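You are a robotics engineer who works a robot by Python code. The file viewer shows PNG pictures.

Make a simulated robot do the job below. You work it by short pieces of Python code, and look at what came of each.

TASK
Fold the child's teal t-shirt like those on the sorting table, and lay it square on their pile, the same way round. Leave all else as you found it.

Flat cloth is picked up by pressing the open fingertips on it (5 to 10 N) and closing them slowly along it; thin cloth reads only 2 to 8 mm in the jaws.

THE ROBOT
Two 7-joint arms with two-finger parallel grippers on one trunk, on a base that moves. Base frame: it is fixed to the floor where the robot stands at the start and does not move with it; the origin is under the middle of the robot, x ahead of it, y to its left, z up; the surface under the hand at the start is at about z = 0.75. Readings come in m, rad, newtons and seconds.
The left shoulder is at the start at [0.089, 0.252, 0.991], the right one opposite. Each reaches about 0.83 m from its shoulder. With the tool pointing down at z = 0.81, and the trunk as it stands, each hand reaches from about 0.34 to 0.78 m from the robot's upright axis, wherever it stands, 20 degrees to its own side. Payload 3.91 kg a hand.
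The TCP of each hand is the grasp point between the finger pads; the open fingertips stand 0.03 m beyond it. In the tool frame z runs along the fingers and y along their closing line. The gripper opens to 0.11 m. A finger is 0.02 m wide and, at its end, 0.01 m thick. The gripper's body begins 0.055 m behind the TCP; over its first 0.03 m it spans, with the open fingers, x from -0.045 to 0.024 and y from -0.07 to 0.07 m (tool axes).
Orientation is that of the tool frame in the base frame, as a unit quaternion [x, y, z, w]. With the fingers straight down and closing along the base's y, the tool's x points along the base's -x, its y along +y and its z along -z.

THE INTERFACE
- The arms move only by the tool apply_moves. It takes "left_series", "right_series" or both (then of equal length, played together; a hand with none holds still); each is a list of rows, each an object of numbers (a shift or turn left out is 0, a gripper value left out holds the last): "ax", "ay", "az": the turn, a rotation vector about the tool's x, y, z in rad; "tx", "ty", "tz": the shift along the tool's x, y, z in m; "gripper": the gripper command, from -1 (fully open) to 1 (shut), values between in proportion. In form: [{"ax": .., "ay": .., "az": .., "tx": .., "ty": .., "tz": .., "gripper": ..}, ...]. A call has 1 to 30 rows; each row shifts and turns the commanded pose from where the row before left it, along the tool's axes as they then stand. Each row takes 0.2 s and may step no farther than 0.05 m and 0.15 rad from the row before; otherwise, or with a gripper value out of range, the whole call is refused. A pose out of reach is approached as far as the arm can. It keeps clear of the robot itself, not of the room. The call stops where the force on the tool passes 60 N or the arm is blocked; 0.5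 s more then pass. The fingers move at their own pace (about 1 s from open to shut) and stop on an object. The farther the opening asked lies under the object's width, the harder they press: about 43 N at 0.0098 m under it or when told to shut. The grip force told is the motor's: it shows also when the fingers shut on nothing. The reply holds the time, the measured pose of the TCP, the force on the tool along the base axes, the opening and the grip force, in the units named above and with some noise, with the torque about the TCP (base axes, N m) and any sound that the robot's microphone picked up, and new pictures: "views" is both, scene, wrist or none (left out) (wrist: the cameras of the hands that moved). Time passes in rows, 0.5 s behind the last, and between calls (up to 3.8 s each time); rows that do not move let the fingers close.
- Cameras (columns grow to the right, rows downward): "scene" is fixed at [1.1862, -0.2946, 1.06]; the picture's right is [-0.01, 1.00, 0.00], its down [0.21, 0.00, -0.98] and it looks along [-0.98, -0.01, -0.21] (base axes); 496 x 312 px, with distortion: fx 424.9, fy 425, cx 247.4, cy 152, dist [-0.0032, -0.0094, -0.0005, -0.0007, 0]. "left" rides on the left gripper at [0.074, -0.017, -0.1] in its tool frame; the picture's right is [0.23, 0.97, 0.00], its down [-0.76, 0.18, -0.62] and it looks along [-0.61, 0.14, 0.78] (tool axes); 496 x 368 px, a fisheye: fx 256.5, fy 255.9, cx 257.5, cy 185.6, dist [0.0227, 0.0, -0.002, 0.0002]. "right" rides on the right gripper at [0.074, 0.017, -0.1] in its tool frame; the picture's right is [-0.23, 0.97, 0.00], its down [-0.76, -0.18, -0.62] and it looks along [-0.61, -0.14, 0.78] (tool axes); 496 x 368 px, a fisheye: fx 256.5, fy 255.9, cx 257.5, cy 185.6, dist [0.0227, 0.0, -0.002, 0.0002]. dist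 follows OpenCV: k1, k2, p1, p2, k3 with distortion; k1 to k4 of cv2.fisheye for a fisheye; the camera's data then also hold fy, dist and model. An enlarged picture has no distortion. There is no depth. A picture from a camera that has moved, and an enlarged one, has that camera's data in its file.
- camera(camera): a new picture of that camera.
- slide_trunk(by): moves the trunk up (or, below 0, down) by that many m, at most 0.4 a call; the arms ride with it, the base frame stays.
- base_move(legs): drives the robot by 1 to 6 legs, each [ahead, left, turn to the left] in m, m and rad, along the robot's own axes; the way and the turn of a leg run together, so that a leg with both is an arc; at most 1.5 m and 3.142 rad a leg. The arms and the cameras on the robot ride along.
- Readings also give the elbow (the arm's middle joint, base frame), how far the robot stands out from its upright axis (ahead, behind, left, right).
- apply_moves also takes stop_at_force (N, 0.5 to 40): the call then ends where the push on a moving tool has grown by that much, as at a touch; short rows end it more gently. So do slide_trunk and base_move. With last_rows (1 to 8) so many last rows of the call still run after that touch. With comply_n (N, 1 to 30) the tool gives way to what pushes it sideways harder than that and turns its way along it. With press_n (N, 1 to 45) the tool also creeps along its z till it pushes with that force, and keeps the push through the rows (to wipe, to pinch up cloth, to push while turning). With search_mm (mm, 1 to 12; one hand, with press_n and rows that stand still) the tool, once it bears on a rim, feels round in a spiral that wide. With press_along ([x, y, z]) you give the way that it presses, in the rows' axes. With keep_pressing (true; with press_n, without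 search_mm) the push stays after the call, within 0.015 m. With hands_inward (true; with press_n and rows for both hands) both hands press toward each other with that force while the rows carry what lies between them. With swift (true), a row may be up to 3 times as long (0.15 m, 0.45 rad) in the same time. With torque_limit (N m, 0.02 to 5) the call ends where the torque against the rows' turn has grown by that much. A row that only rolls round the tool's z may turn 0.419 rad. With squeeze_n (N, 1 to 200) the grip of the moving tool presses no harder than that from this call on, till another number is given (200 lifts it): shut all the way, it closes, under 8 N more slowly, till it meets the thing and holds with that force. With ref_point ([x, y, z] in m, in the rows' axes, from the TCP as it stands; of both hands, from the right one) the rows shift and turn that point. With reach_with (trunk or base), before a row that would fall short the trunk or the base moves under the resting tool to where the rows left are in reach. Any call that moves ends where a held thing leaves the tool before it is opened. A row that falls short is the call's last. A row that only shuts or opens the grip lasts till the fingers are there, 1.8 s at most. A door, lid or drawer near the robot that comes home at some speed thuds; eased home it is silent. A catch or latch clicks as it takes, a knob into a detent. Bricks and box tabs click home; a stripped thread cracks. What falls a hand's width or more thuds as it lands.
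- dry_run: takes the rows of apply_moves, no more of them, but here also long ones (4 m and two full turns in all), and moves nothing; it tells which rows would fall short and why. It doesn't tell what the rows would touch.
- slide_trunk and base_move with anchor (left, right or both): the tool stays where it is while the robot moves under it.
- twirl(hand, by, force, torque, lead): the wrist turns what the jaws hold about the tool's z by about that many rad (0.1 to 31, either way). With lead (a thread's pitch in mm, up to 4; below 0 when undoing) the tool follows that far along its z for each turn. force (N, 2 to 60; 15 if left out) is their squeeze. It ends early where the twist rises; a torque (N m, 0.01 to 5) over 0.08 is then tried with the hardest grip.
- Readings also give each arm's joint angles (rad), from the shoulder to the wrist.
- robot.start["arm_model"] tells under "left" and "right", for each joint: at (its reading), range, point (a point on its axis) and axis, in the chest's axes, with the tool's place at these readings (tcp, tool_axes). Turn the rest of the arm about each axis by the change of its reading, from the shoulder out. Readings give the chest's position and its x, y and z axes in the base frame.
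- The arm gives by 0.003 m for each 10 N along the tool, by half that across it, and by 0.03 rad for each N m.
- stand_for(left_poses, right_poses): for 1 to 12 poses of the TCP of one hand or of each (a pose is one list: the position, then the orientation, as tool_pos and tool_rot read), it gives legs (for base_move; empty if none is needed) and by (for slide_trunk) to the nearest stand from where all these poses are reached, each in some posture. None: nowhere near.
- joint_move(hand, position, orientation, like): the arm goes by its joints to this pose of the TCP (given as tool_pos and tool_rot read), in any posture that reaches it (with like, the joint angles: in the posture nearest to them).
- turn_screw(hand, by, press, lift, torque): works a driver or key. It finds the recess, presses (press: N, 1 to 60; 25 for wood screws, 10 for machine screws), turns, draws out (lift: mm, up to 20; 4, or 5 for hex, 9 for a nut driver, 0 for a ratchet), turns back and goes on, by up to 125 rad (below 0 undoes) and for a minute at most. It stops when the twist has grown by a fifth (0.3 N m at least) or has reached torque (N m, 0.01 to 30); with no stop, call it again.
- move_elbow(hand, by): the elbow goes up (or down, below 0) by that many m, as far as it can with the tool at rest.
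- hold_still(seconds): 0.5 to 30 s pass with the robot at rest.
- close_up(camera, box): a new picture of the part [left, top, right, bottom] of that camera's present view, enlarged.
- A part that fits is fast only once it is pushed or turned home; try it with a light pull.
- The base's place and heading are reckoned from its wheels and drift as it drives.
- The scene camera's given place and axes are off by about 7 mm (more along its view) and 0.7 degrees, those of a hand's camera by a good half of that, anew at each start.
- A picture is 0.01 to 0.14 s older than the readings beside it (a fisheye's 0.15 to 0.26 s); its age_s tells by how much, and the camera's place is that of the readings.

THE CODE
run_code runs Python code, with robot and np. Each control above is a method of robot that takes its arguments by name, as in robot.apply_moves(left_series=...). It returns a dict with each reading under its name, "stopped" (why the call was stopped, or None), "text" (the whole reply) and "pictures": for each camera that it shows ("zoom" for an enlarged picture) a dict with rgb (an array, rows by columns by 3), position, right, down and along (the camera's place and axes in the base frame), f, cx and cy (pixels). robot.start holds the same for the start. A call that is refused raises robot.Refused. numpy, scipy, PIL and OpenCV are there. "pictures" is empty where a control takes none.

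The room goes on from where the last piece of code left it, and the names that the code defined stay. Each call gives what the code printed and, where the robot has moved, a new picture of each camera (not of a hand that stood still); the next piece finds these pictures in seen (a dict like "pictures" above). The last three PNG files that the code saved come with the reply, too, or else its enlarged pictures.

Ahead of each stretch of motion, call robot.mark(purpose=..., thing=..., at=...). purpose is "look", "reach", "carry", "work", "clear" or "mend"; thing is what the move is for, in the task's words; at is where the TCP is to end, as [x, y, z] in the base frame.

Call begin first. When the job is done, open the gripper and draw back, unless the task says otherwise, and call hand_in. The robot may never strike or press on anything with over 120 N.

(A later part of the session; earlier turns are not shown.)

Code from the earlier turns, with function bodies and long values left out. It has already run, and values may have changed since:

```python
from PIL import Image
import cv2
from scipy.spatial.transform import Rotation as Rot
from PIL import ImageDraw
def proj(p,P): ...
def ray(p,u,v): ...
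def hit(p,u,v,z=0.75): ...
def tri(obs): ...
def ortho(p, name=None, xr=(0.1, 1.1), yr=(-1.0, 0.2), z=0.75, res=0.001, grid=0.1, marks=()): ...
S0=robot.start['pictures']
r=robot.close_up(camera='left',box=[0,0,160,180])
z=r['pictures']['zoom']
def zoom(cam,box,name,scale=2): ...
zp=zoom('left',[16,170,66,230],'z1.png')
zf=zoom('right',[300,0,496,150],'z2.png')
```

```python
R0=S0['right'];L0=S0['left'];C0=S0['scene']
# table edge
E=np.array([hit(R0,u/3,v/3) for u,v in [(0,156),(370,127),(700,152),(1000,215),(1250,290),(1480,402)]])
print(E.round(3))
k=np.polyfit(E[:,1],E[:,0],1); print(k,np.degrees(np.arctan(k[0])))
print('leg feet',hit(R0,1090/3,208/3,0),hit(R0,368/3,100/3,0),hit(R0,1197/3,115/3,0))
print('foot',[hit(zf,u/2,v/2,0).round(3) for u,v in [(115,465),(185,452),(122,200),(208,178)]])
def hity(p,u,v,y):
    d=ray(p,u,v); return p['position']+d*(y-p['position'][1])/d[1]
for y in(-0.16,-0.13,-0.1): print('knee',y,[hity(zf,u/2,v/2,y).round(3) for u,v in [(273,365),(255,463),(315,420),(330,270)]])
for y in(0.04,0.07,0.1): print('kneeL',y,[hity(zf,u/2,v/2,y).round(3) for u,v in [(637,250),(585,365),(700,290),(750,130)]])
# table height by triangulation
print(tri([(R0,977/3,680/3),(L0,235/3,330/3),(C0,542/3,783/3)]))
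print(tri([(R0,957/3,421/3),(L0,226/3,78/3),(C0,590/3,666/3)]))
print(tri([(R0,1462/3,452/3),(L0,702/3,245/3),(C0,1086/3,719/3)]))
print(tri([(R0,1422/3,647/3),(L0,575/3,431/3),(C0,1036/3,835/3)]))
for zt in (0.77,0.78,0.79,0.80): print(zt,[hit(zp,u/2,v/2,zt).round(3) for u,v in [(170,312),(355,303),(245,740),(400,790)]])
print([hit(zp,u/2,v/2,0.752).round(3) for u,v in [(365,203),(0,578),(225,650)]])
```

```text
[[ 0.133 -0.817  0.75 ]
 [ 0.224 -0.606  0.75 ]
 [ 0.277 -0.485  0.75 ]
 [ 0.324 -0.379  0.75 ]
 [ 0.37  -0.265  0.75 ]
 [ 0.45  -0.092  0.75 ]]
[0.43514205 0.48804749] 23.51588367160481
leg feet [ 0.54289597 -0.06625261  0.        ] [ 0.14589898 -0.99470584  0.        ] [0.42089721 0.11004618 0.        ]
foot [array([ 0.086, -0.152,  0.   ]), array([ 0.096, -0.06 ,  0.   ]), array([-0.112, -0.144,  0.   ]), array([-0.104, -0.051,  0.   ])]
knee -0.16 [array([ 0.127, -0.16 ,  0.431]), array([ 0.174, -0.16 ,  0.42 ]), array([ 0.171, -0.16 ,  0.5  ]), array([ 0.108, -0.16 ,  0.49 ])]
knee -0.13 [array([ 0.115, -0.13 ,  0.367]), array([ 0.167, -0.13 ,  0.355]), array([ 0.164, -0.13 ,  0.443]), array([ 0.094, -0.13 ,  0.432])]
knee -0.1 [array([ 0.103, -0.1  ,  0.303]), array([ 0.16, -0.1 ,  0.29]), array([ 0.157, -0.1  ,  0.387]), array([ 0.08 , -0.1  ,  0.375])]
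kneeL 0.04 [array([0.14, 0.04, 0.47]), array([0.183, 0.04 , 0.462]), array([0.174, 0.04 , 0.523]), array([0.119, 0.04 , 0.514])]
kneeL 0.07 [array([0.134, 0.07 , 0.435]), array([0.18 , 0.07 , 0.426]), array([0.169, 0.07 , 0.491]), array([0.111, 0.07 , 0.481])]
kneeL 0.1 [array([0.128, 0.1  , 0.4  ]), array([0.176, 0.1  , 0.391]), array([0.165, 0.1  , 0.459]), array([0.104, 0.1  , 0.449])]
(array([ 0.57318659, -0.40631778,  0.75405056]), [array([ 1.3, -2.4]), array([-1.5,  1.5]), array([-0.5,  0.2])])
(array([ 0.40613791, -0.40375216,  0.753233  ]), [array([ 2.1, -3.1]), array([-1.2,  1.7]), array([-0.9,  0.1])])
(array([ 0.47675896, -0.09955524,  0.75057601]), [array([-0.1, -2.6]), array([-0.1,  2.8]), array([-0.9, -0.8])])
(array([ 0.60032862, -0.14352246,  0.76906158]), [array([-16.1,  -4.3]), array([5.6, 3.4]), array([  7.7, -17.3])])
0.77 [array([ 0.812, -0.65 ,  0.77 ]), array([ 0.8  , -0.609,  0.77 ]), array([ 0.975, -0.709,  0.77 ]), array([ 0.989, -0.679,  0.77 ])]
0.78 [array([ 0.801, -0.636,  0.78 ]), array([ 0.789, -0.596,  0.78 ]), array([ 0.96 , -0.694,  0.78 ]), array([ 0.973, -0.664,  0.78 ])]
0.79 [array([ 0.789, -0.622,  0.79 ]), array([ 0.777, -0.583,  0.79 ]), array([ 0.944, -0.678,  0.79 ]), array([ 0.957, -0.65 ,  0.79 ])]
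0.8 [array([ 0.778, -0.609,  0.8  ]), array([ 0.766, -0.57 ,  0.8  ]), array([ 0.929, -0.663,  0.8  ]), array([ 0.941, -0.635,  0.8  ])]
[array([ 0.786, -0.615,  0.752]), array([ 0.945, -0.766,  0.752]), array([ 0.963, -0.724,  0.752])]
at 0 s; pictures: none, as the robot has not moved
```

```python
TH=np.radians(-23.5)
NV=np.array([np.cos(TH),np.sin(TH),0]);TV=np.array([-np.sin(TH),np.cos(TH),0]);ZV=np.array([0,0,1.])
RT=np.stack([NV,TV,ZV],1)
def W(n,t,z): return RT@np.array([n,t,z],float)
def T(P): return np.asarray(P)@RT
def orthoT(p,name=None,nr=(0.4,1.25),tr=(-0.65,0.15),z=0.753,res=0.001,grid=0.05,marks=(),lines=()):
    ns=np.arange(nr[1],nr[0],-res); ts=np.arange(tr[1],tr[0],-res)
    N,Tt=np.meshgrid(ns,ts,indexing='ij')
    P=np.stack([N,Tt,np.full_like(N,z)],-1)@RT.T
    uv=proj(p,P).astype(np.float32)
    im=cv2.remap(p['rgb'],uv[...,0],uv[...,1],cv2.INTER_CUBIC)
    if name is None: return im
    I=Image.fromarray(im); D=ImageDraw.Draw(I,'RGBA')
    px=lambda n,t:((tr[1]-t)/res,(nr[1]-n)/res)
    if grid:
        for x in np.arange(np.ceil(nr[0]/grid)*grid,nr[1],grid):
            r=(nr[1]-x)/res; D.line([(0,r),(im.shape[1],r)],fill=(255,255,255,60)); D.text((2,r),f'n{x:.2f}',fill=(255,255,0,255))
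        for y in np.arange(np.ceil(tr[0]/grid)*grid,tr[1],grid):
            c=(tr[1]-y)/res; D.line([(c,0),(c,im.shape[0])],fill=(255,255,255,60)); D.text((c,2),f't{y:.2f}',fill=(255,255,0,255))
    for m in marks:
        c,r=px(m[0],m[1]); D.ellipse([c-3,r-3,c+3,r+3],outline=(255,0,255,255))
    for l in lines: D.line([px(q[0],q[1]) for q in l],fill=(255,0,255,200))
    I.save(name); return im
AM=robot.start['arm_model']
def fk(hand,q,chest):
    m=AM[hand]; Rm=np.eye(3); t=np.zeros(3); pts=[];axs=[]
    for i in range(7):
        a=np.array(m['axis'][i]);a=a/np.linalg.norm(a); p=np.array(m['point'][i])
        pts.append(Rm@p+t); axs.append(Rm@a)
        Ri=Rot.from_rotvec(a*(q[i]-m['at'][i])).as_matrix()
        t=Rm@(p-Ri@p)+t; Rm=Rm@Ri
    tcp=Rm@np.array(m['tcp'])+t; Rt=Rm@np.array(m['tool_axes']).T
    cp,cR=chest
    return cp+cR@tcp, cR@Rt, np.array([cp+cR@p for p in pts]), np.array([cR@a for a in axs])
def chest_of(r): return np.array(r['chest position']),np.array(r['chest axes']).T
st=robot.start
for h in('left','right'):
    p,Rm,pts,ax=fk(h,st[h+'_joint angles'],chest_of(st)); print(h,p.round(3),st[h+'_tool_pos'],pts.round(3),st[h+'_elbow'],Rm.round(2))
CH0=chest_of(st)
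def chest_at(nb,tb,head=0):
    Rz=Rot.from_euler('z',TH+head).as_matrix(); return W(nb,tb,0)+Rz@CH0[0], Rz@CH0[1]
def ik(hand,p,Rm,q0,chest,it=80):
    q=np.array(q0,float); rg=np.array(AM[hand]['range'])
    for i in range(it):
        pp,RR,pts,ax=fk(hand,q,chest)
        e=np.r_[p-pp,0.3*Rot.from_matrix(Rm@RR.T).as_rotvec()]
        if np.linalg.norm(e)<2e-4: break
        J=np.r_[np.cross(ax,pp-pts).T,0.3*ax.T]
        dq=J.T@np.linalg.solve(J@J.T+1e-3*np.eye(6),e)
        q=np.clip(q+dq*min(1,0.2/np.abs(dq).max()),rg[:,0]+0.02,rg[:,1]-0.02)
    return q,np.linalg.norm(e),pts
RD=np.diag([-1.,1,-1])
def ori(yaw=0,fwd=0,left=0):
    # tool down, yaw (deg, about up) from the table's heading; then fingers swung toward +n by fwd and toward +t by left
    return RT@Rot.from_euler('x',left,degrees=True).as_matrix()@Rot.from_euler('y',-fwd,degrees=True).as_matrix()@Rot.from_euler('z',yaw,degrees=True).as_matrix()@RD
print(T(ori(0,30,0)[:,2]),T(ori(0,0,30)[:,2]))
for h,tt in(('left',-0.09),('right',-0.44)):
  for yaw in(90,-90):
    q=np.array(st[h+'_joint angles']); ch=chest_at(0.16,-0.26)
    for f in np.linspace(0,1,8):
        q,e,pts=ik(h,W(0.76,tt,0.95),ori(yaw*f),q,ch)
    for (n,z,fw) in[(0.76,0.78,0),(0.72,1.0,20),(0.88,1.10,40),(0.75,0.95,40),(0.58,0.785,35)]:
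        q,e,pts=ik(h,W(n,tt,z),ori(yaw,fw),q,ch); print(h,yaw,n,z,round(e,4),q.round(2),T(pts[3]).round(2))
orthoT(L0,'a.png');orthoT(R0,'b.png')
```

```text
left [ 0.427 -0.074  1.072] [0.4259, -0.0726, 1.0717] [[ 0.09   0.18   0.991]
 [ 0.09   0.25   0.991]
 [ 0.183  0.243  1.028]
 [ 0.393  0.199  1.123]
 [ 0.423  0.115  1.173]
 [ 0.427 -0.074  1.262]
 [ 0.427 -0.074  1.207]] [0.3916, 0.2, 1.1236] [[-1. -0. -0.]
 [-0.  1.  0.]
 [ 0.  0. -1.]]
right [ 0.315 -0.468  0.943] [0.3155, -0.4661, 0.9427] [[ 0.09  -0.184  0.991]
 [ 0.09  -0.254  0.991]
 [ 0.059 -0.328  1.05 ]
 [ 0.015 -0.511  1.19 ]
 [ 0.117 -0.513  1.183]
 [ 0.315 -0.467  1.133]
 [ 0.315 -0.468  1.078]] [0.0153, -0.5088, 1.1922] [[-1.  0.  0.]
 [ 0.  1. -0.]
 [-0. -0. -1.]]
[ 5.00000000e-01 -3.92075560e-18 -8.66025404e-01] [-7.23926597e-18  5.00000000e-01 -8.66025404e-01]
left 90 0.76 0.78 0.0001 [ 2.04  0.53 -1.38  1.46 -1.72  1.66 -0.66] [0.55 0.13 0.95]
left 90 0.72 1.0 0.0 [ 2.37  0.62 -1.21  1.76 -1.67  1.84 -0.47] [0.53 0.16 1.05]
left 90 0.88 1.1 0.0 [ 2.5   0.37 -1.24  1.12 -1.98  1.56 -0.88] [0.55 0.08 1.09]
left 90 0.75 0.95 0.0 [ 2.25  0.71 -1.3   1.99 -2.08  1.6  -0.38] [0.52 0.19 1.01]
left 90 0.58 0.785 0.033 [ 1.93  0.84 -1.53  2.49 -2.41  1.7   0.08] [0.49 0.22 0.93]
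left -90 0.76 0.78 0.239 [ 2.19  0.55 -1.61  1.48 -1.58  1.52 -2.98] [0.55 0.14 0.99]
left -90 0.72 1.0 0.1841 [ 2.53  0.65 -1.43  1.77 -1.57  1.7  -2.98] [0.52 0.17 1.08]
left -90 0.88 1.1 0.2871 [ 2.78  0.4  -1.78  1.16 -1.58  1.28 -2.98] [0.52 0.09 1.16]
left -90 0.75 0.95 0.0953 [ 2.95  0.57 -2.25  2.   -1.76  0.98 -2.98] [0.48 0.15 1.18]
left -90 0.58 0.785 0.0374 [ 2.79  0.55 -2.4   2.49 -2.33  1.17 -2.53] [0.51 0.15 1.14]
right 90 0.76 0.78 0.0232 [-0.95  2.55  1.52  1.47  1.57 -1.51 -0.66] [ 0.54 -0.68  0.99]
right 90 0.72 1.0 0.0001 [-0.59  2.47  1.68  1.77  1.59 -1.68 -0.47] [ 0.51 -0.7   1.09]
right 90 0.88 1.1 0.1082 [-0.48  2.55  1.58  1.19  1.4  -1.4  -0.81] [ 0.51 -0.68  1.12]
right 90 0.75 0.95 0.0 [-0.59  2.39  1.48  1.99  1.19 -1.38 -0.28] [ 0.5  -0.72  1.08]
right 90 0.58 0.785 0.0378 [-0.85  2.3   1.25  2.49  0.78 -1.52  0.25] [ 0.49 -0.74  1.  ]
right -90 0.76 0.78 0.023 [-0.94  2.55  1.52  1.47  1.57 -1.51  2.48] [ 0.54 -0.68  0.99]
right -90 0.72 1.0 0.0001 [-0.59  2.47  1.68  1.77  1.6  -1.68  2.67] [ 0.51 -0.7   1.09]
right -90 0.88 1.1 0.108 [-0.48  2.55  1.58  1.19  1.41 -1.4   2.33] [ 0.51 -0.68  1.12]
right -90 0.75 0.95 0.0 [-0.59  2.39  1.48  1.99  1.19 -1.38  2.86] [ 0.5  -0.72  1.08]
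right -90 0.58 0.785 0.0799 [-1.13  2.28  1.67  2.49  0.75 -1.72  2.98] [ 0.48 -0.75  0.95]
at 0 s; pictures: a.png, b.png
```

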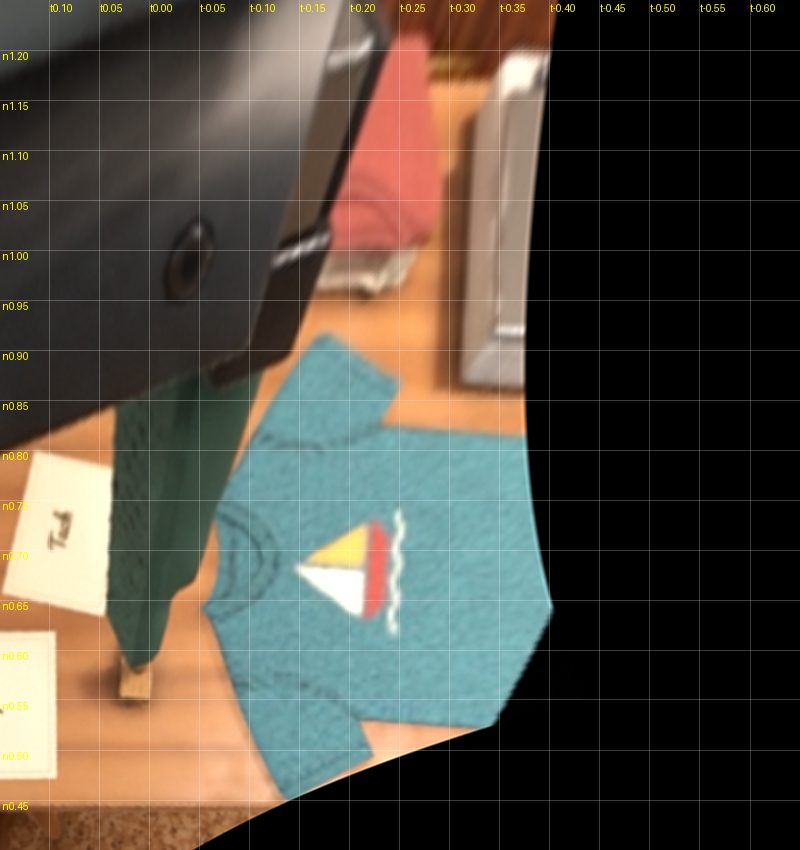

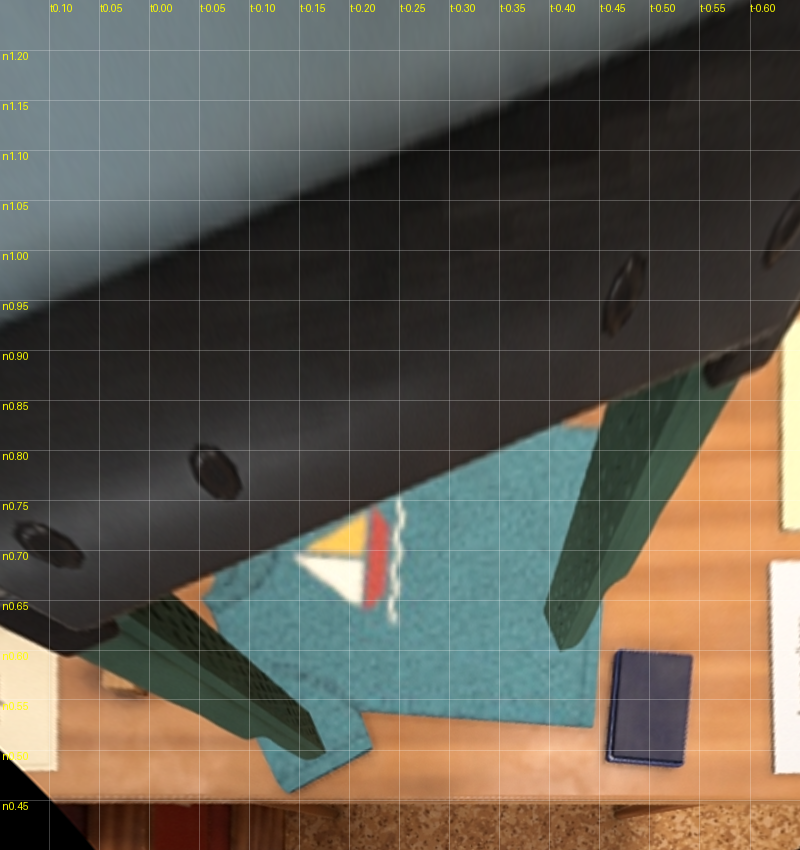

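```python
def leg_to(r,nb,tb,head=0):
    x,y,h=r['robot x, y, heading']; G=W(nb,tb,0); th=TH+head-h
    d=np.array([[np.cos(h),np.sin(h)],[-np.sin(h),np.cos(h)]])@(G[:2]-[x,y])
    if abs(th)>1e-3:
        V=np.array([[np.sin(th),-(1-np.cos(th))],[1-np.cos(th),np.sin(th)]])/th
        d=np.linalg.solve(V,d)
    return [float(d[0]),float(d[1]),float(th)]
leg=leg_to(st,0.125,-0.265); print(leg)
robot.mark(purpose='reach',thing='teal t-shirt',at=[float(v) for v in W(0.55,-0.34,1.07)])
r=robot.base_move(legs=[leg]); print(r['text']); last=r
x,y,h=r['robot x, y, heading']; print(T([x,y,0]),np.degrees(h))
```

```text
[0.06797263788922359, -0.2883647239326788, -0.41215237421866746]
t: 3.0
left_tool_pos: [0.3712, -0.5315, 1.0726]
left_tool_rot: [0.198, 0.98, 0.001, 0.0]
left_force: [0.2, 0.1, 0.6]
left_wrist_torque: [0.02, -0.03, -0.01]
left_grip_width: 0.11
left_gripper_force: 0.0
left_joint angles: [2.578, -0.072, -1.159, 1.332, -1.264, 2.011, -1.588]
left_elbow: [0.4456, -0.2646, 1.124]
right_tool_pos: [0.1148, -0.8504, 0.9435]
right_tool_rot: [0.199, 0.98, 0.0, 0.001]
right_force: [0.1, -0.6, 0.3]
right_wrist_torque: [0.0, -0.01, 0.01]
right_grip_width: 0.11
right_gripper_force: 0.1
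right_joint angles: [1.121, 2.297, -0.449, 2.213, 2.175, -1.326, 0.229]
right_elbow: [-0.1771, -0.7724, 1.1902]
trunk travel left (down, up): [-0.25, 0.264]
robot x, y, heading: [0.0067, -0.3001, -0.397]
stands out: [0.483, 0.321, 0.311, 0.585]
chest position: [0.0733, -0.3286, 1.0018]
chest axes: [[0.7435, -0.3136, -0.5907], [0.3893, 0.9211, 0.001], [0.5438, -0.2307, 0.8069]]
[ 0.1258089  -0.27253811  0.        ] -22.746424466693682
at 3 s; pictures: scene, right, left
```

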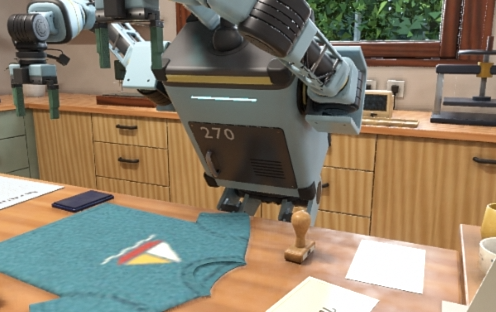

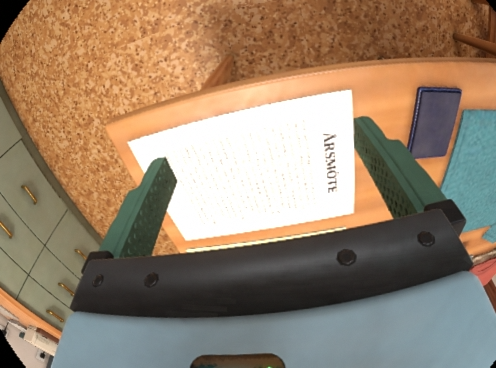

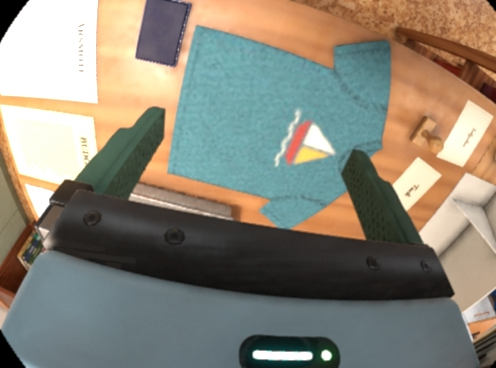

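```python
S1=dict(seen)
zs=zoom('left',[150,5,400,245],'z1.png')
orthoT(zs,'a.png',nr=(0.42,0.97),tr=(-0.55,0.08),res=0.0006)
zq=zoom('right',[446,235,496,310],'z2.png')
```

```text
at 3 s; pictures: z1.png, a.png, z2.png
```

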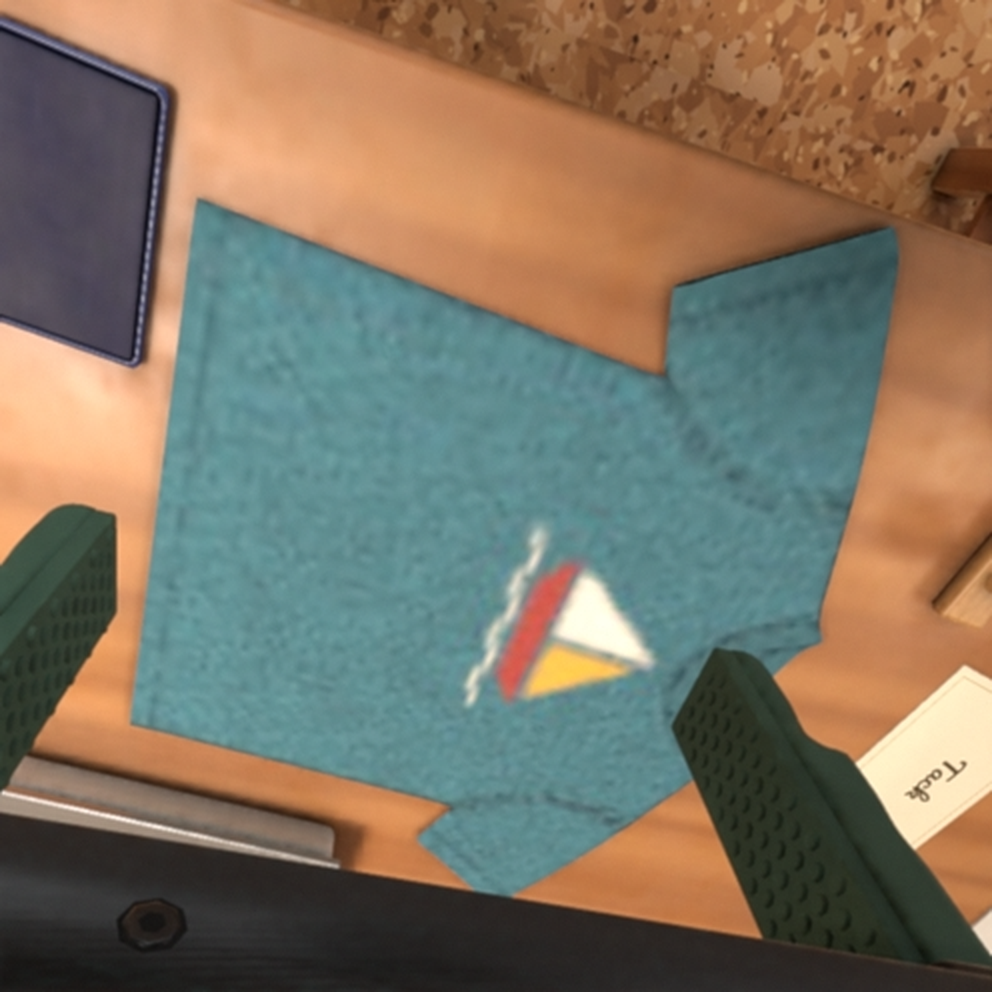

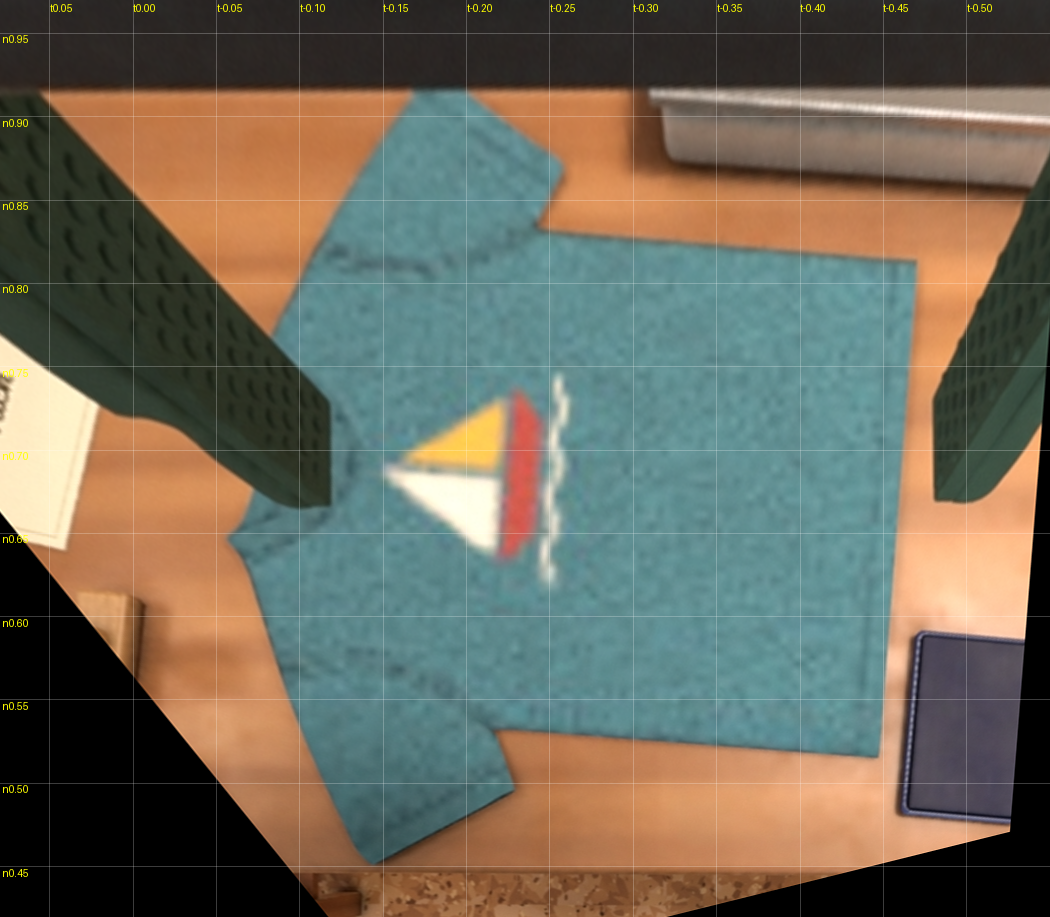

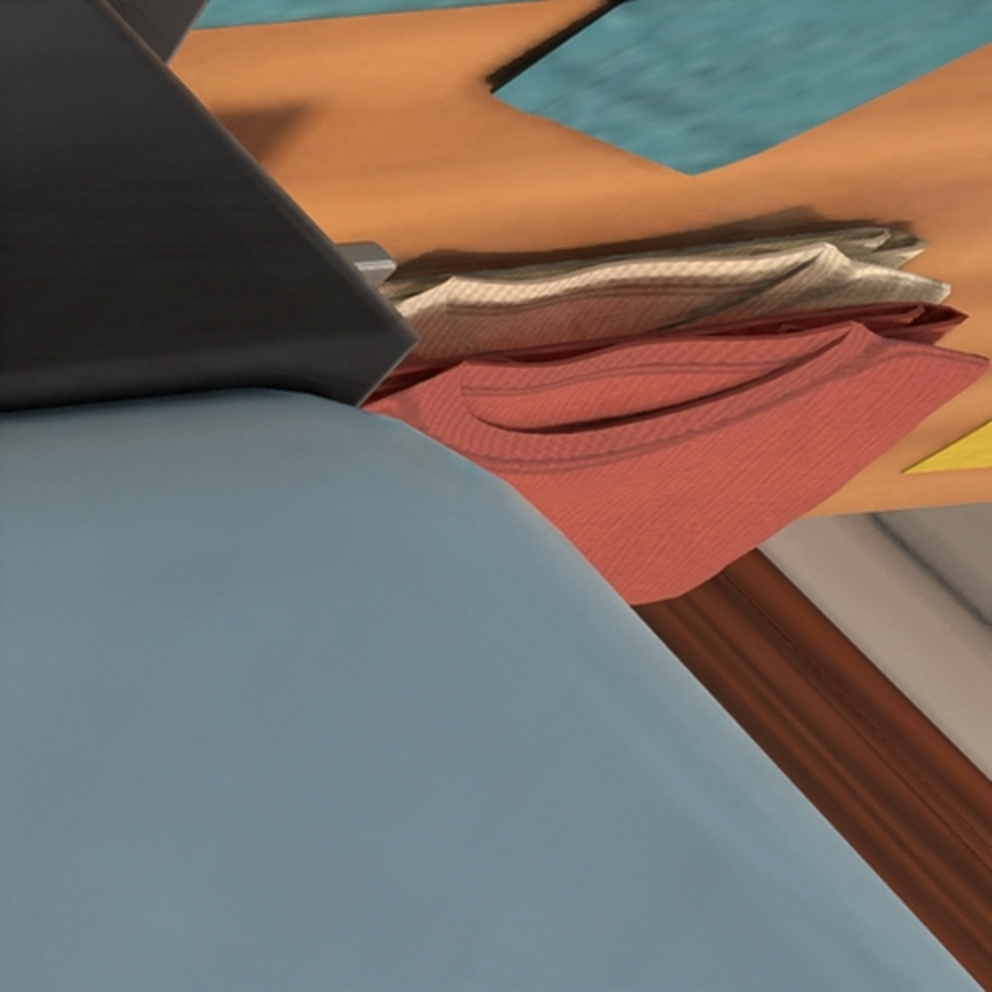

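```python
X,e=tri([(zp,355/2,303/2),(zq,463/2,360/2)]); print(T(X),e)
X2,e=tri([(zp,492/2,241/2),(zq,450/2,277/2)]); print(T(X2),e)
for zt in (0.775,0.785,0.795):
    print(zt,[T(hit(zq,u/2,v/2,zt)).round(3) for u,v in [(463,360),(857,323),(990,360),(660,602)]],[T(hit(zp,u/2,v/2,zt)).round(3) for u,v in [(170,312),(355,303),(245,740),(400,790)]])
def pose(r,h): return np.array(r[h+'_tool_pos'],float),Rot.from_quat(r[h+'_tool_rot']).as_matrix()
def gcmd(w): return float(np.clip(1-2*w/0.11,-1,1))
def rows_from(p,Rm,seq):
    out=[]
    for s in seq:
        P,Q=s[0],s[1]; t=Rm.T@(P-p); a=Rot.from_matrix(Rm.T@Q).as_rotvec()
        row=dict(tx=float(t[0]),ty=float(t[1]),tz=float(t[2]),ax=float(a[0]),ay=float(a[1]),az=float(a[2]))
        if len(s)>2 and s[2] is not None: row['gripper']=float(s[2])
        out.append(row); p,Rm=P,Q
    return out
from scipy.spatial.transform import Slerp
from scipy.interpolate import PchipInterpolator
def path(keys,N,ease=True,ts=None):
    # keys: [(pos,R,grip or None)], first is the start; smooth curve through them in N rows
    P=np.array([k[0] for k in keys]); Rs=Rot.from_matrix(np.array([k[1] for k in keys]))
    if ts is None:
        d=np.maximum(np.linalg.norm(np.diff(P,axis=0),axis=1),(Rs[:-1].inv()*Rs[1:]).magnitude()/3)+1e-6
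        ts=np.r_[0,np.cumsum(d)]
    ts=np.array(ts,float)/ts[-1]
    u=np.arange(1,N+1)/N
    if ease: u=0.5*u+0.5*(3*u**2-2*u**3)
    u=np.clip(u,0,1)
    Pi=PchipInterpolator(ts,P)(u); Ri=Slerp(ts,Rs)(u).as_matrix()
    g=[k[2] if len(k)>2 else None for k in keys]
    G=np.interp(u,ts,g) if all(x is not None for x in g) else [g[-1]]*N
    return [(Pi[i],Ri[i],G[i]) for i in range(N)]
def maxstep(rows): return max(np.linalg.norm([r['tx'],r['ty'],r['tz']]) for r in rows),max(np.linalg.norm([r['ax'],r['ay'],r['az']]) for r in rows)
def show(r):
    print('t',r['t'],'stopped',r['stopped'])
    for h in('left','right'):
        if h+'_tool_pos' in r:
            p,Rm=pose(r,h); print(h,'tcp',T(p).round(4),'tip',T(p+0.03*Rm[:,2]).round(4),'z',T(Rm[:,2]).round(2),'y',T(Rm[:,1]).round(2),'F',T(r[h+'_force']).round(1),'w',r[h+'_grip_width'],r[h+'_gripper_force'],'q',r[h+'_joint angles'])
    known=('t:','left_','right_','trunk travel','robot x','stands out','chest ')
    for l in r['text'].split('\n'):
        if not l.startswith(known): print('  >',l)
pR,RR=pose(last,'right'); pL,RL=pose(last,'left')
sq=path([(pR,RR),(W(0.74,-0.44,0.92),ori(86)),],16)
d=robot.dry_run(right_series=rows_from(pR,RR,sq)+[dict(tz=0.14)]); print(d['text'])
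```

```text
[ 0.97802563 -0.23970413  0.77439714] [array([-10.8,   8.2]), array([-3.1, -8.8])]
[ 0.96939187 -0.23022711  0.7536124 ] [array([-11.3,   8.9]), array([-3.2, -9.6])]
0.775 [array([ 0.988, -0.234,  0.775]), array([ 0.99 , -0.133,  0.775]), array([ 1.023, -0.082,  0.775]), array([ 1.193, -0.084,  0.775])] [array([ 0.996, -0.268,  0.775]), array([ 0.968, -0.235,  0.775]), array([ 1.167, -0.258,  0.775]), array([ 1.167, -0.225,  0.775])]
0.785 [array([ 0.965, -0.252,  0.785]), array([ 0.967, -0.155,  0.785]), array([ 0.998, -0.106,  0.785]), array([ 1.162, -0.107,  0.785])] [array([ 0.98 , -0.26 ,  0.785]), array([ 0.953, -0.228,  0.785]), array([ 1.146, -0.25 ,  0.785]), array([ 1.147, -0.218,  0.785])]
0.795 [array([ 0.942, -0.27 ,  0.795]), array([ 0.944, -0.177,  0.795]), array([ 0.974, -0.129,  0.795]), array([ 1.132, -0.131,  0.795])] [array([ 0.964, -0.252,  0.795]), array([ 0.938, -0.221,  0.795]), array([ 1.126, -0.242,  0.795]), array([ 1.127, -0.211,  0.795])]
every row is in reach
at 3 s; pictures: scene
```

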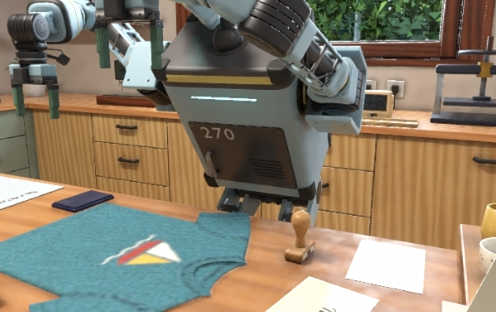

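```python
seqR=[(W(0.74,-0.44,0.92),ori(86)),(W(0.75,-0.44,0.78),ori(86)),(W(0.72,-0.44,1.0),ori(86,20)),(W(0.88,-0.44,1.10),ori(90,40)),(W(0.75,-0.44,0.95),ori(90,40)),(W(0.57,-0.44,0.785),ori(90,30)),(W(0.57,-0.44,0.88),ori(90,20)),(W(0.78,-0.44,0.78),ori(90,0)),(W(0.63,-0.44,0.79),ori(90,-20)),(W(0.72,-0.44,0.78),ori(0,0,0)),(W(0.72,-0.1,0.80),ori(0,-20,0))]
d=robot.dry_run(right_series=rows_from(pR,RR,seqR)); print(d['text'])
seqL=[(W(0.74,-0.19,1.02),ori(30,18)),(W(0.77,-0.09,0.78),ori(86)),(W(0.72,-0.09,1.0),ori(86,20)),(W(0.88,-0.09,1.10),ori(90,40)),(W(0.75,-0.09,0.95),ori(90,40)),(W(0.57,-0.09,0.785),ori(90,30)),(W(0.57,-0.09,0.88),ori(90,20)),(W(0.88,-0.17,0.78),ori(90,0)),(W(0.57,-0.17,0.79),ori(90,-20))]
d=robot.dry_run(left_series=rows_from(pL,RL,seqL)); print(d['text'])
ch=chest_of(last)
for q0 in ([2.04,0.53,-1.38,1.46,1.42,-1.66,-0.66],[2.04,0.53,-1.38,1.46,-1.72,1.66,2.48]):
    print(ik('right',W(0.74,-0.44,0.92),ori(86),q0,ch)[:2])
```

```text
right hand would fall short: row 6, 7, 8, 11 (row 6: the arm would meet the other arm; short by 0.193 m and 0.14 rad; no clear posture reaches the last pose from here; it does with the base 0.2 m ahead and 0.0 to the left; with reach_with the robot looks for a place from which the rows are in reach)
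left hand would fall short: row 8, 9 (row 8: the arm is stretched; short by 0.036 m and 0.035 rad; another posture of the arm reaches the last pose; with reach_with the robot looks for a place from which the rows are in reach)
(array([ 2.26426216,  0.46393711, -1.29271235,  1.31710853,  1.54679166,
       -1.88088401, -0.63355552]), np.float64(0.00011202649219271779))
(array([ 2.26462308,  0.46363329, -1.29320838,  1.31656378, -1.59466055,
        1.88062238,  2.50773423]), np.float64(0.00011220488289863282))
at 3 s; pictures: scene
```

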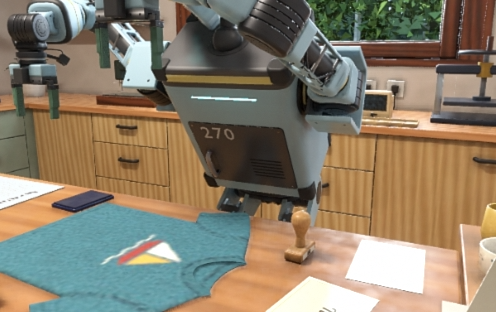

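```python
def go(L=None,R=None,N=10,ease=True,ts=None,**kw):
    global last
    args={}
    for h,K in(('left',L),('right',R)):
        if K is None: continue
        p,Rm=pose(last,h); g0=GC[h]
        keys=[(p,Rm,g0)]
        for k in K:
            g=k[2] if len(k)>2 and k[2] is not None else keys[-1][2]
            keys.append((k[0],k[1],g))
        rows=rows_from(p,Rm,path(keys,N,ease,ts)); ms=maxstep(rows)
        assert ms[0]<=0.0499 and ms[1]<=0.1499,(h,ms)
        args[h+'_series']=rows
    if kw.pop('dry',False):
        print(robot.dry_run(**args)['text']); return
    last=robot.apply_moves(**args,**kw)
    for h in('left','right'):
        if h+'_series' in args: GC[h]=args[h+'_series'][-1]['gripper']
    show(last); return last
GC={'left':-1.,'right':-1.}
def mark(purpose,P,thing='teal t-shirt'): robot.mark(purpose=purpose,thing=thing,at=[float(v) for v in P])
mark('reach',W(0.74,-0.18,1.01))
go(L=[(W(0.74,-0.18,1.01),ori(35,18),gcmd(0.09))],R=[(W(0.73,-0.46,0.93),ori(86),gcmd(0.07))],N=14)
```

```text
t 6.5 stopped None
left tcp [ 0.7401 -0.1786  1.0116] tip [ 0.7494 -0.1785  0.9831] z [ 0.31  0.   -0.95] y [-0.55  0.82 -0.17] F [0.5 0.6 0.8] w 0.0896 0.0 q [2.564, 0.333, -1.501, 1.363, -1.545, 1.663, -1.51]
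right tcp [ 0.7228 -0.4658  0.9284] tip [ 0.7228 -0.4659  0.8984] z [-0. -0. -1.] y [-1.   0.1  0. ] F [ 0.9  0.5 -0.2] w 0.0701 0.0 q [-0.649, 2.56, 1.504, 1.421, 1.798, -1.7, -0.611]
  > right hand out of reach, approached as far as the arm can: row 14 (row 14: joint 2 at its end (1 is at the shoulder); short by 0.009 m and 0.035 rad)
  > left joints allow a turn about the tool's z of: [1.396, -4.538]
  > right joints allow a turn about the tool's z of: [3.491, -2.269]
at 7 s; pictures: scene, right, left
```

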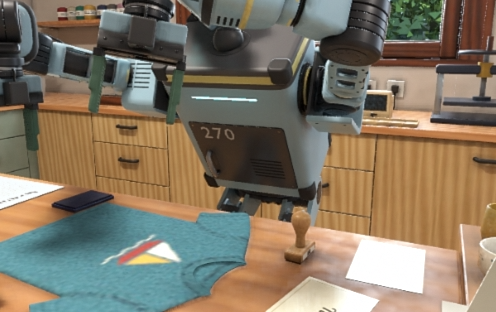

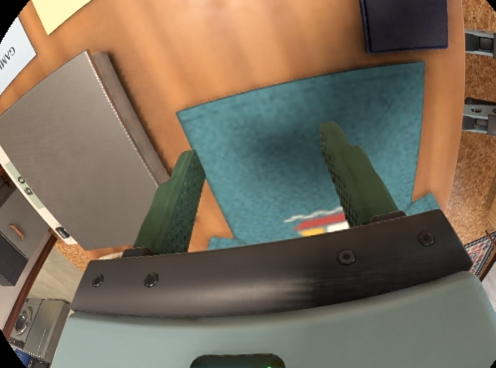

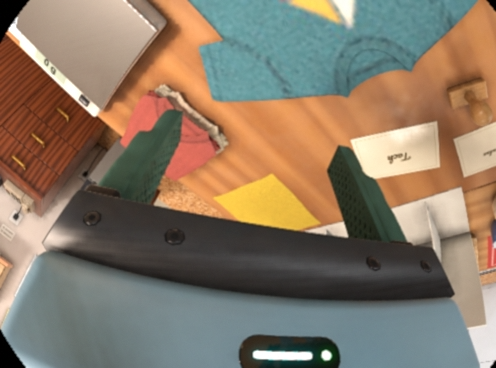

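```python
S2=dict(seen)
zr=zoom('left',[110,75,240,195],'z1.png')
zr2=zoom('left',[140,78,235,165],'z2.png')
orthoT(zr,'a.png',nr=(0.9,1.25),tr=(-0.36,0.0),z=0.778,res=0.0004)
```

```text
at 7 s; pictures: z1.png, z2.png, a.png
```

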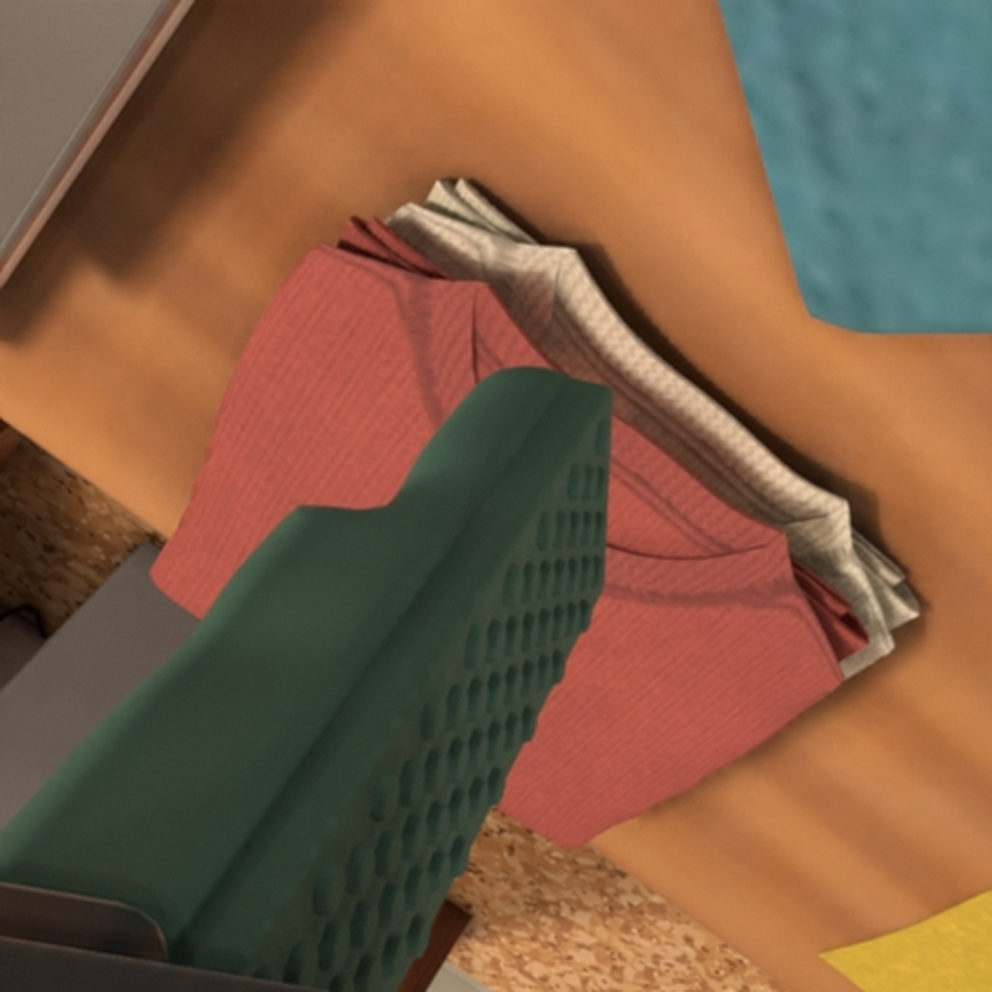

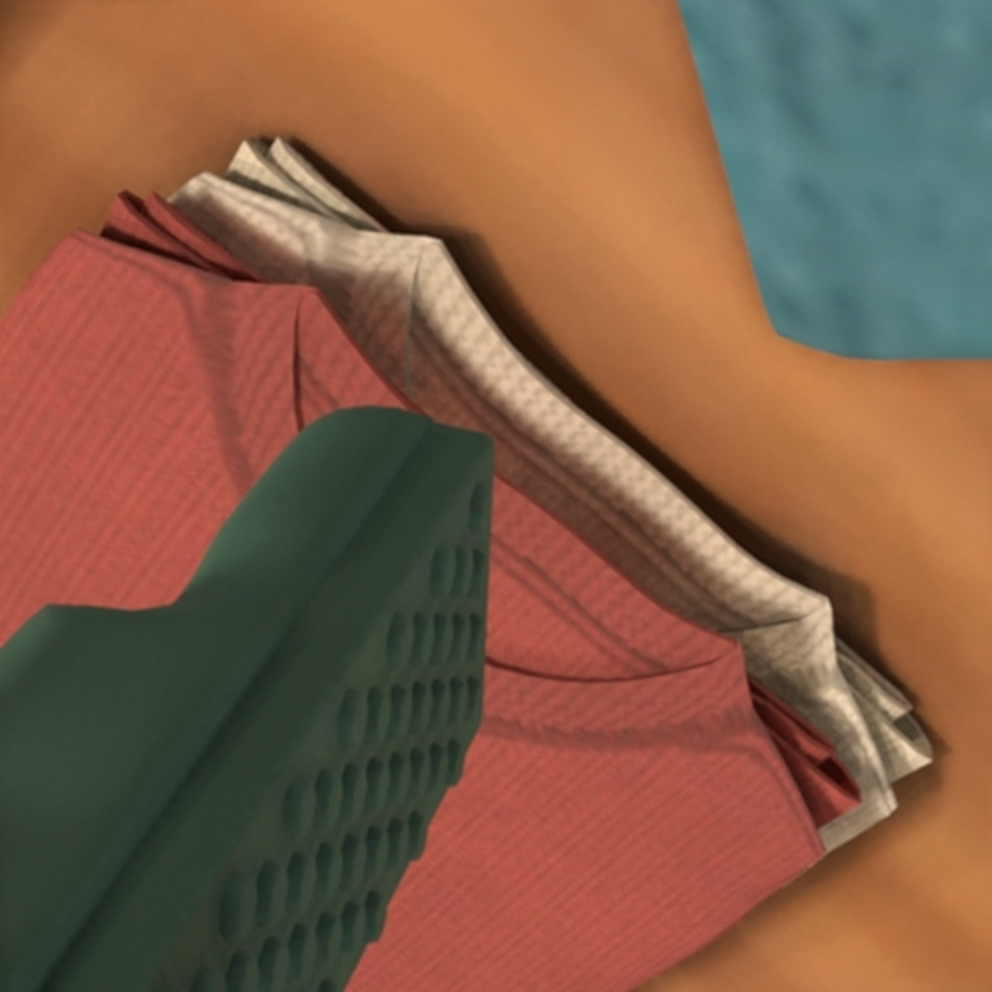

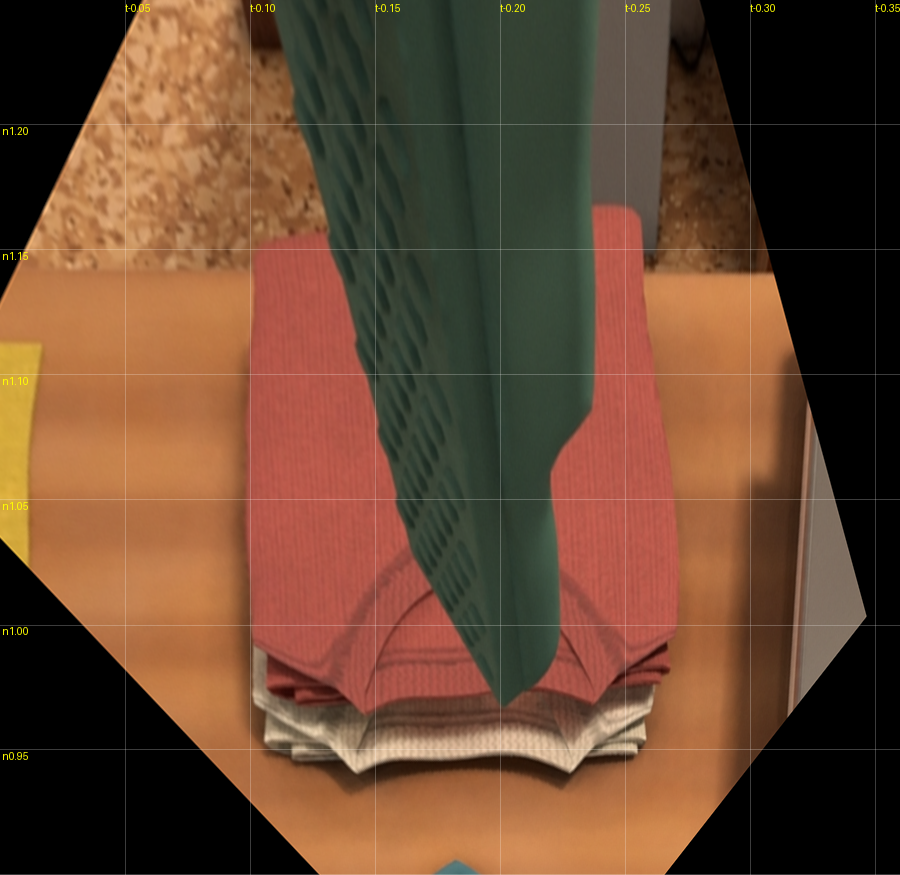

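```python
HC=np.array([0.664,-0.4585]);U=np.array([0.0805,0.9968]);A=np.array([0.9968,-0.0805])
def sh(a,u): return HC+a*A+u*U
gR=sh(0.081,0.018); gL=sh(0.081,0.358); print(gR,gL)
outl=[sh(*q) for q in [(-0.149,0),(0.149,0),(0.149,0.229),(0.192,0.217),(0.237,0.297),(0.049,0.399),(-0.049,0.399),(-0.237,0.297),(-0.192,0.217),(-0.149,0.229),(-0.149,0)]]
orthoT(S2['right'],'a.png',nr=(0.42,0.97),tr=(-0.55,0.08),res=0.0007,marks=[gR,gL],lines=[outl])
orthoT(S2['left'],'b.png',nr=(0.42,0.97),tr=(-0.55,0.08),res=0.0007,marks=[gR,gL],lines=[outl])
ch=chest_of(last)
qn=np.array(last['right_joint angles'])
qg,e,_=ik('right',W(gR[0],gR[1],0.86),ori(85.4),[2.2,0.5,-1.3,1.3,1.55,-1.8,-0.63],ch); print(qg,e)
for f in np.linspace(0,1,9):
    p,Rm,pts,ax=fk('right',qn+(qg-qn)*f,ch); print(T(p).round(2),T(pts[3]).round(2),T(Rm[:,2]).round(2))
```

```text
[ 0.7461898 -0.4470781] [ 0.7735598 -0.1081661]
[ 2.17359678  0.50093207 -1.33911923  1.35083525  1.49699785 -1.7770869
 -0.64056658] 1.315593254887815e-05
[ 0.72 -0.47  0.93] [ 0.5  -0.68  1.07] [-0. -0. -1.]
[ 0.72 -0.66  1.  ] [ 0.42 -0.75  1.13] [ 0.1  -0.18 -0.98]
[ 0.65 -0.82  1.01] [ 0.33 -0.81  1.12] [ 0.1  -0.2  -0.98]
[ 0.57 -0.91  0.96] [ 0.27 -0.84  1.07] [ 0.08 -0.07 -0.99]
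[ 0.55 -0.91  0.86] [ 0.25 -0.85  0.98] [ 0.06  0.15 -0.99]
[ 0.6  -0.83  0.77] [ 0.3  -0.84  0.91] [ 0.01  0.33 -0.94]
[ 0.67 -0.7   0.75] [ 0.38 -0.79  0.88] [-0.07  0.39 -0.92]
[ 0.72 -0.56  0.79] [ 0.47 -0.73  0.91] [-0.11  0.28 -0.95]
[ 0.75 -0.45  0.86] [ 0.52 -0.65  0.99] [-0. -0. -1.]
at 7 s; pictures: a.png, b.png
```

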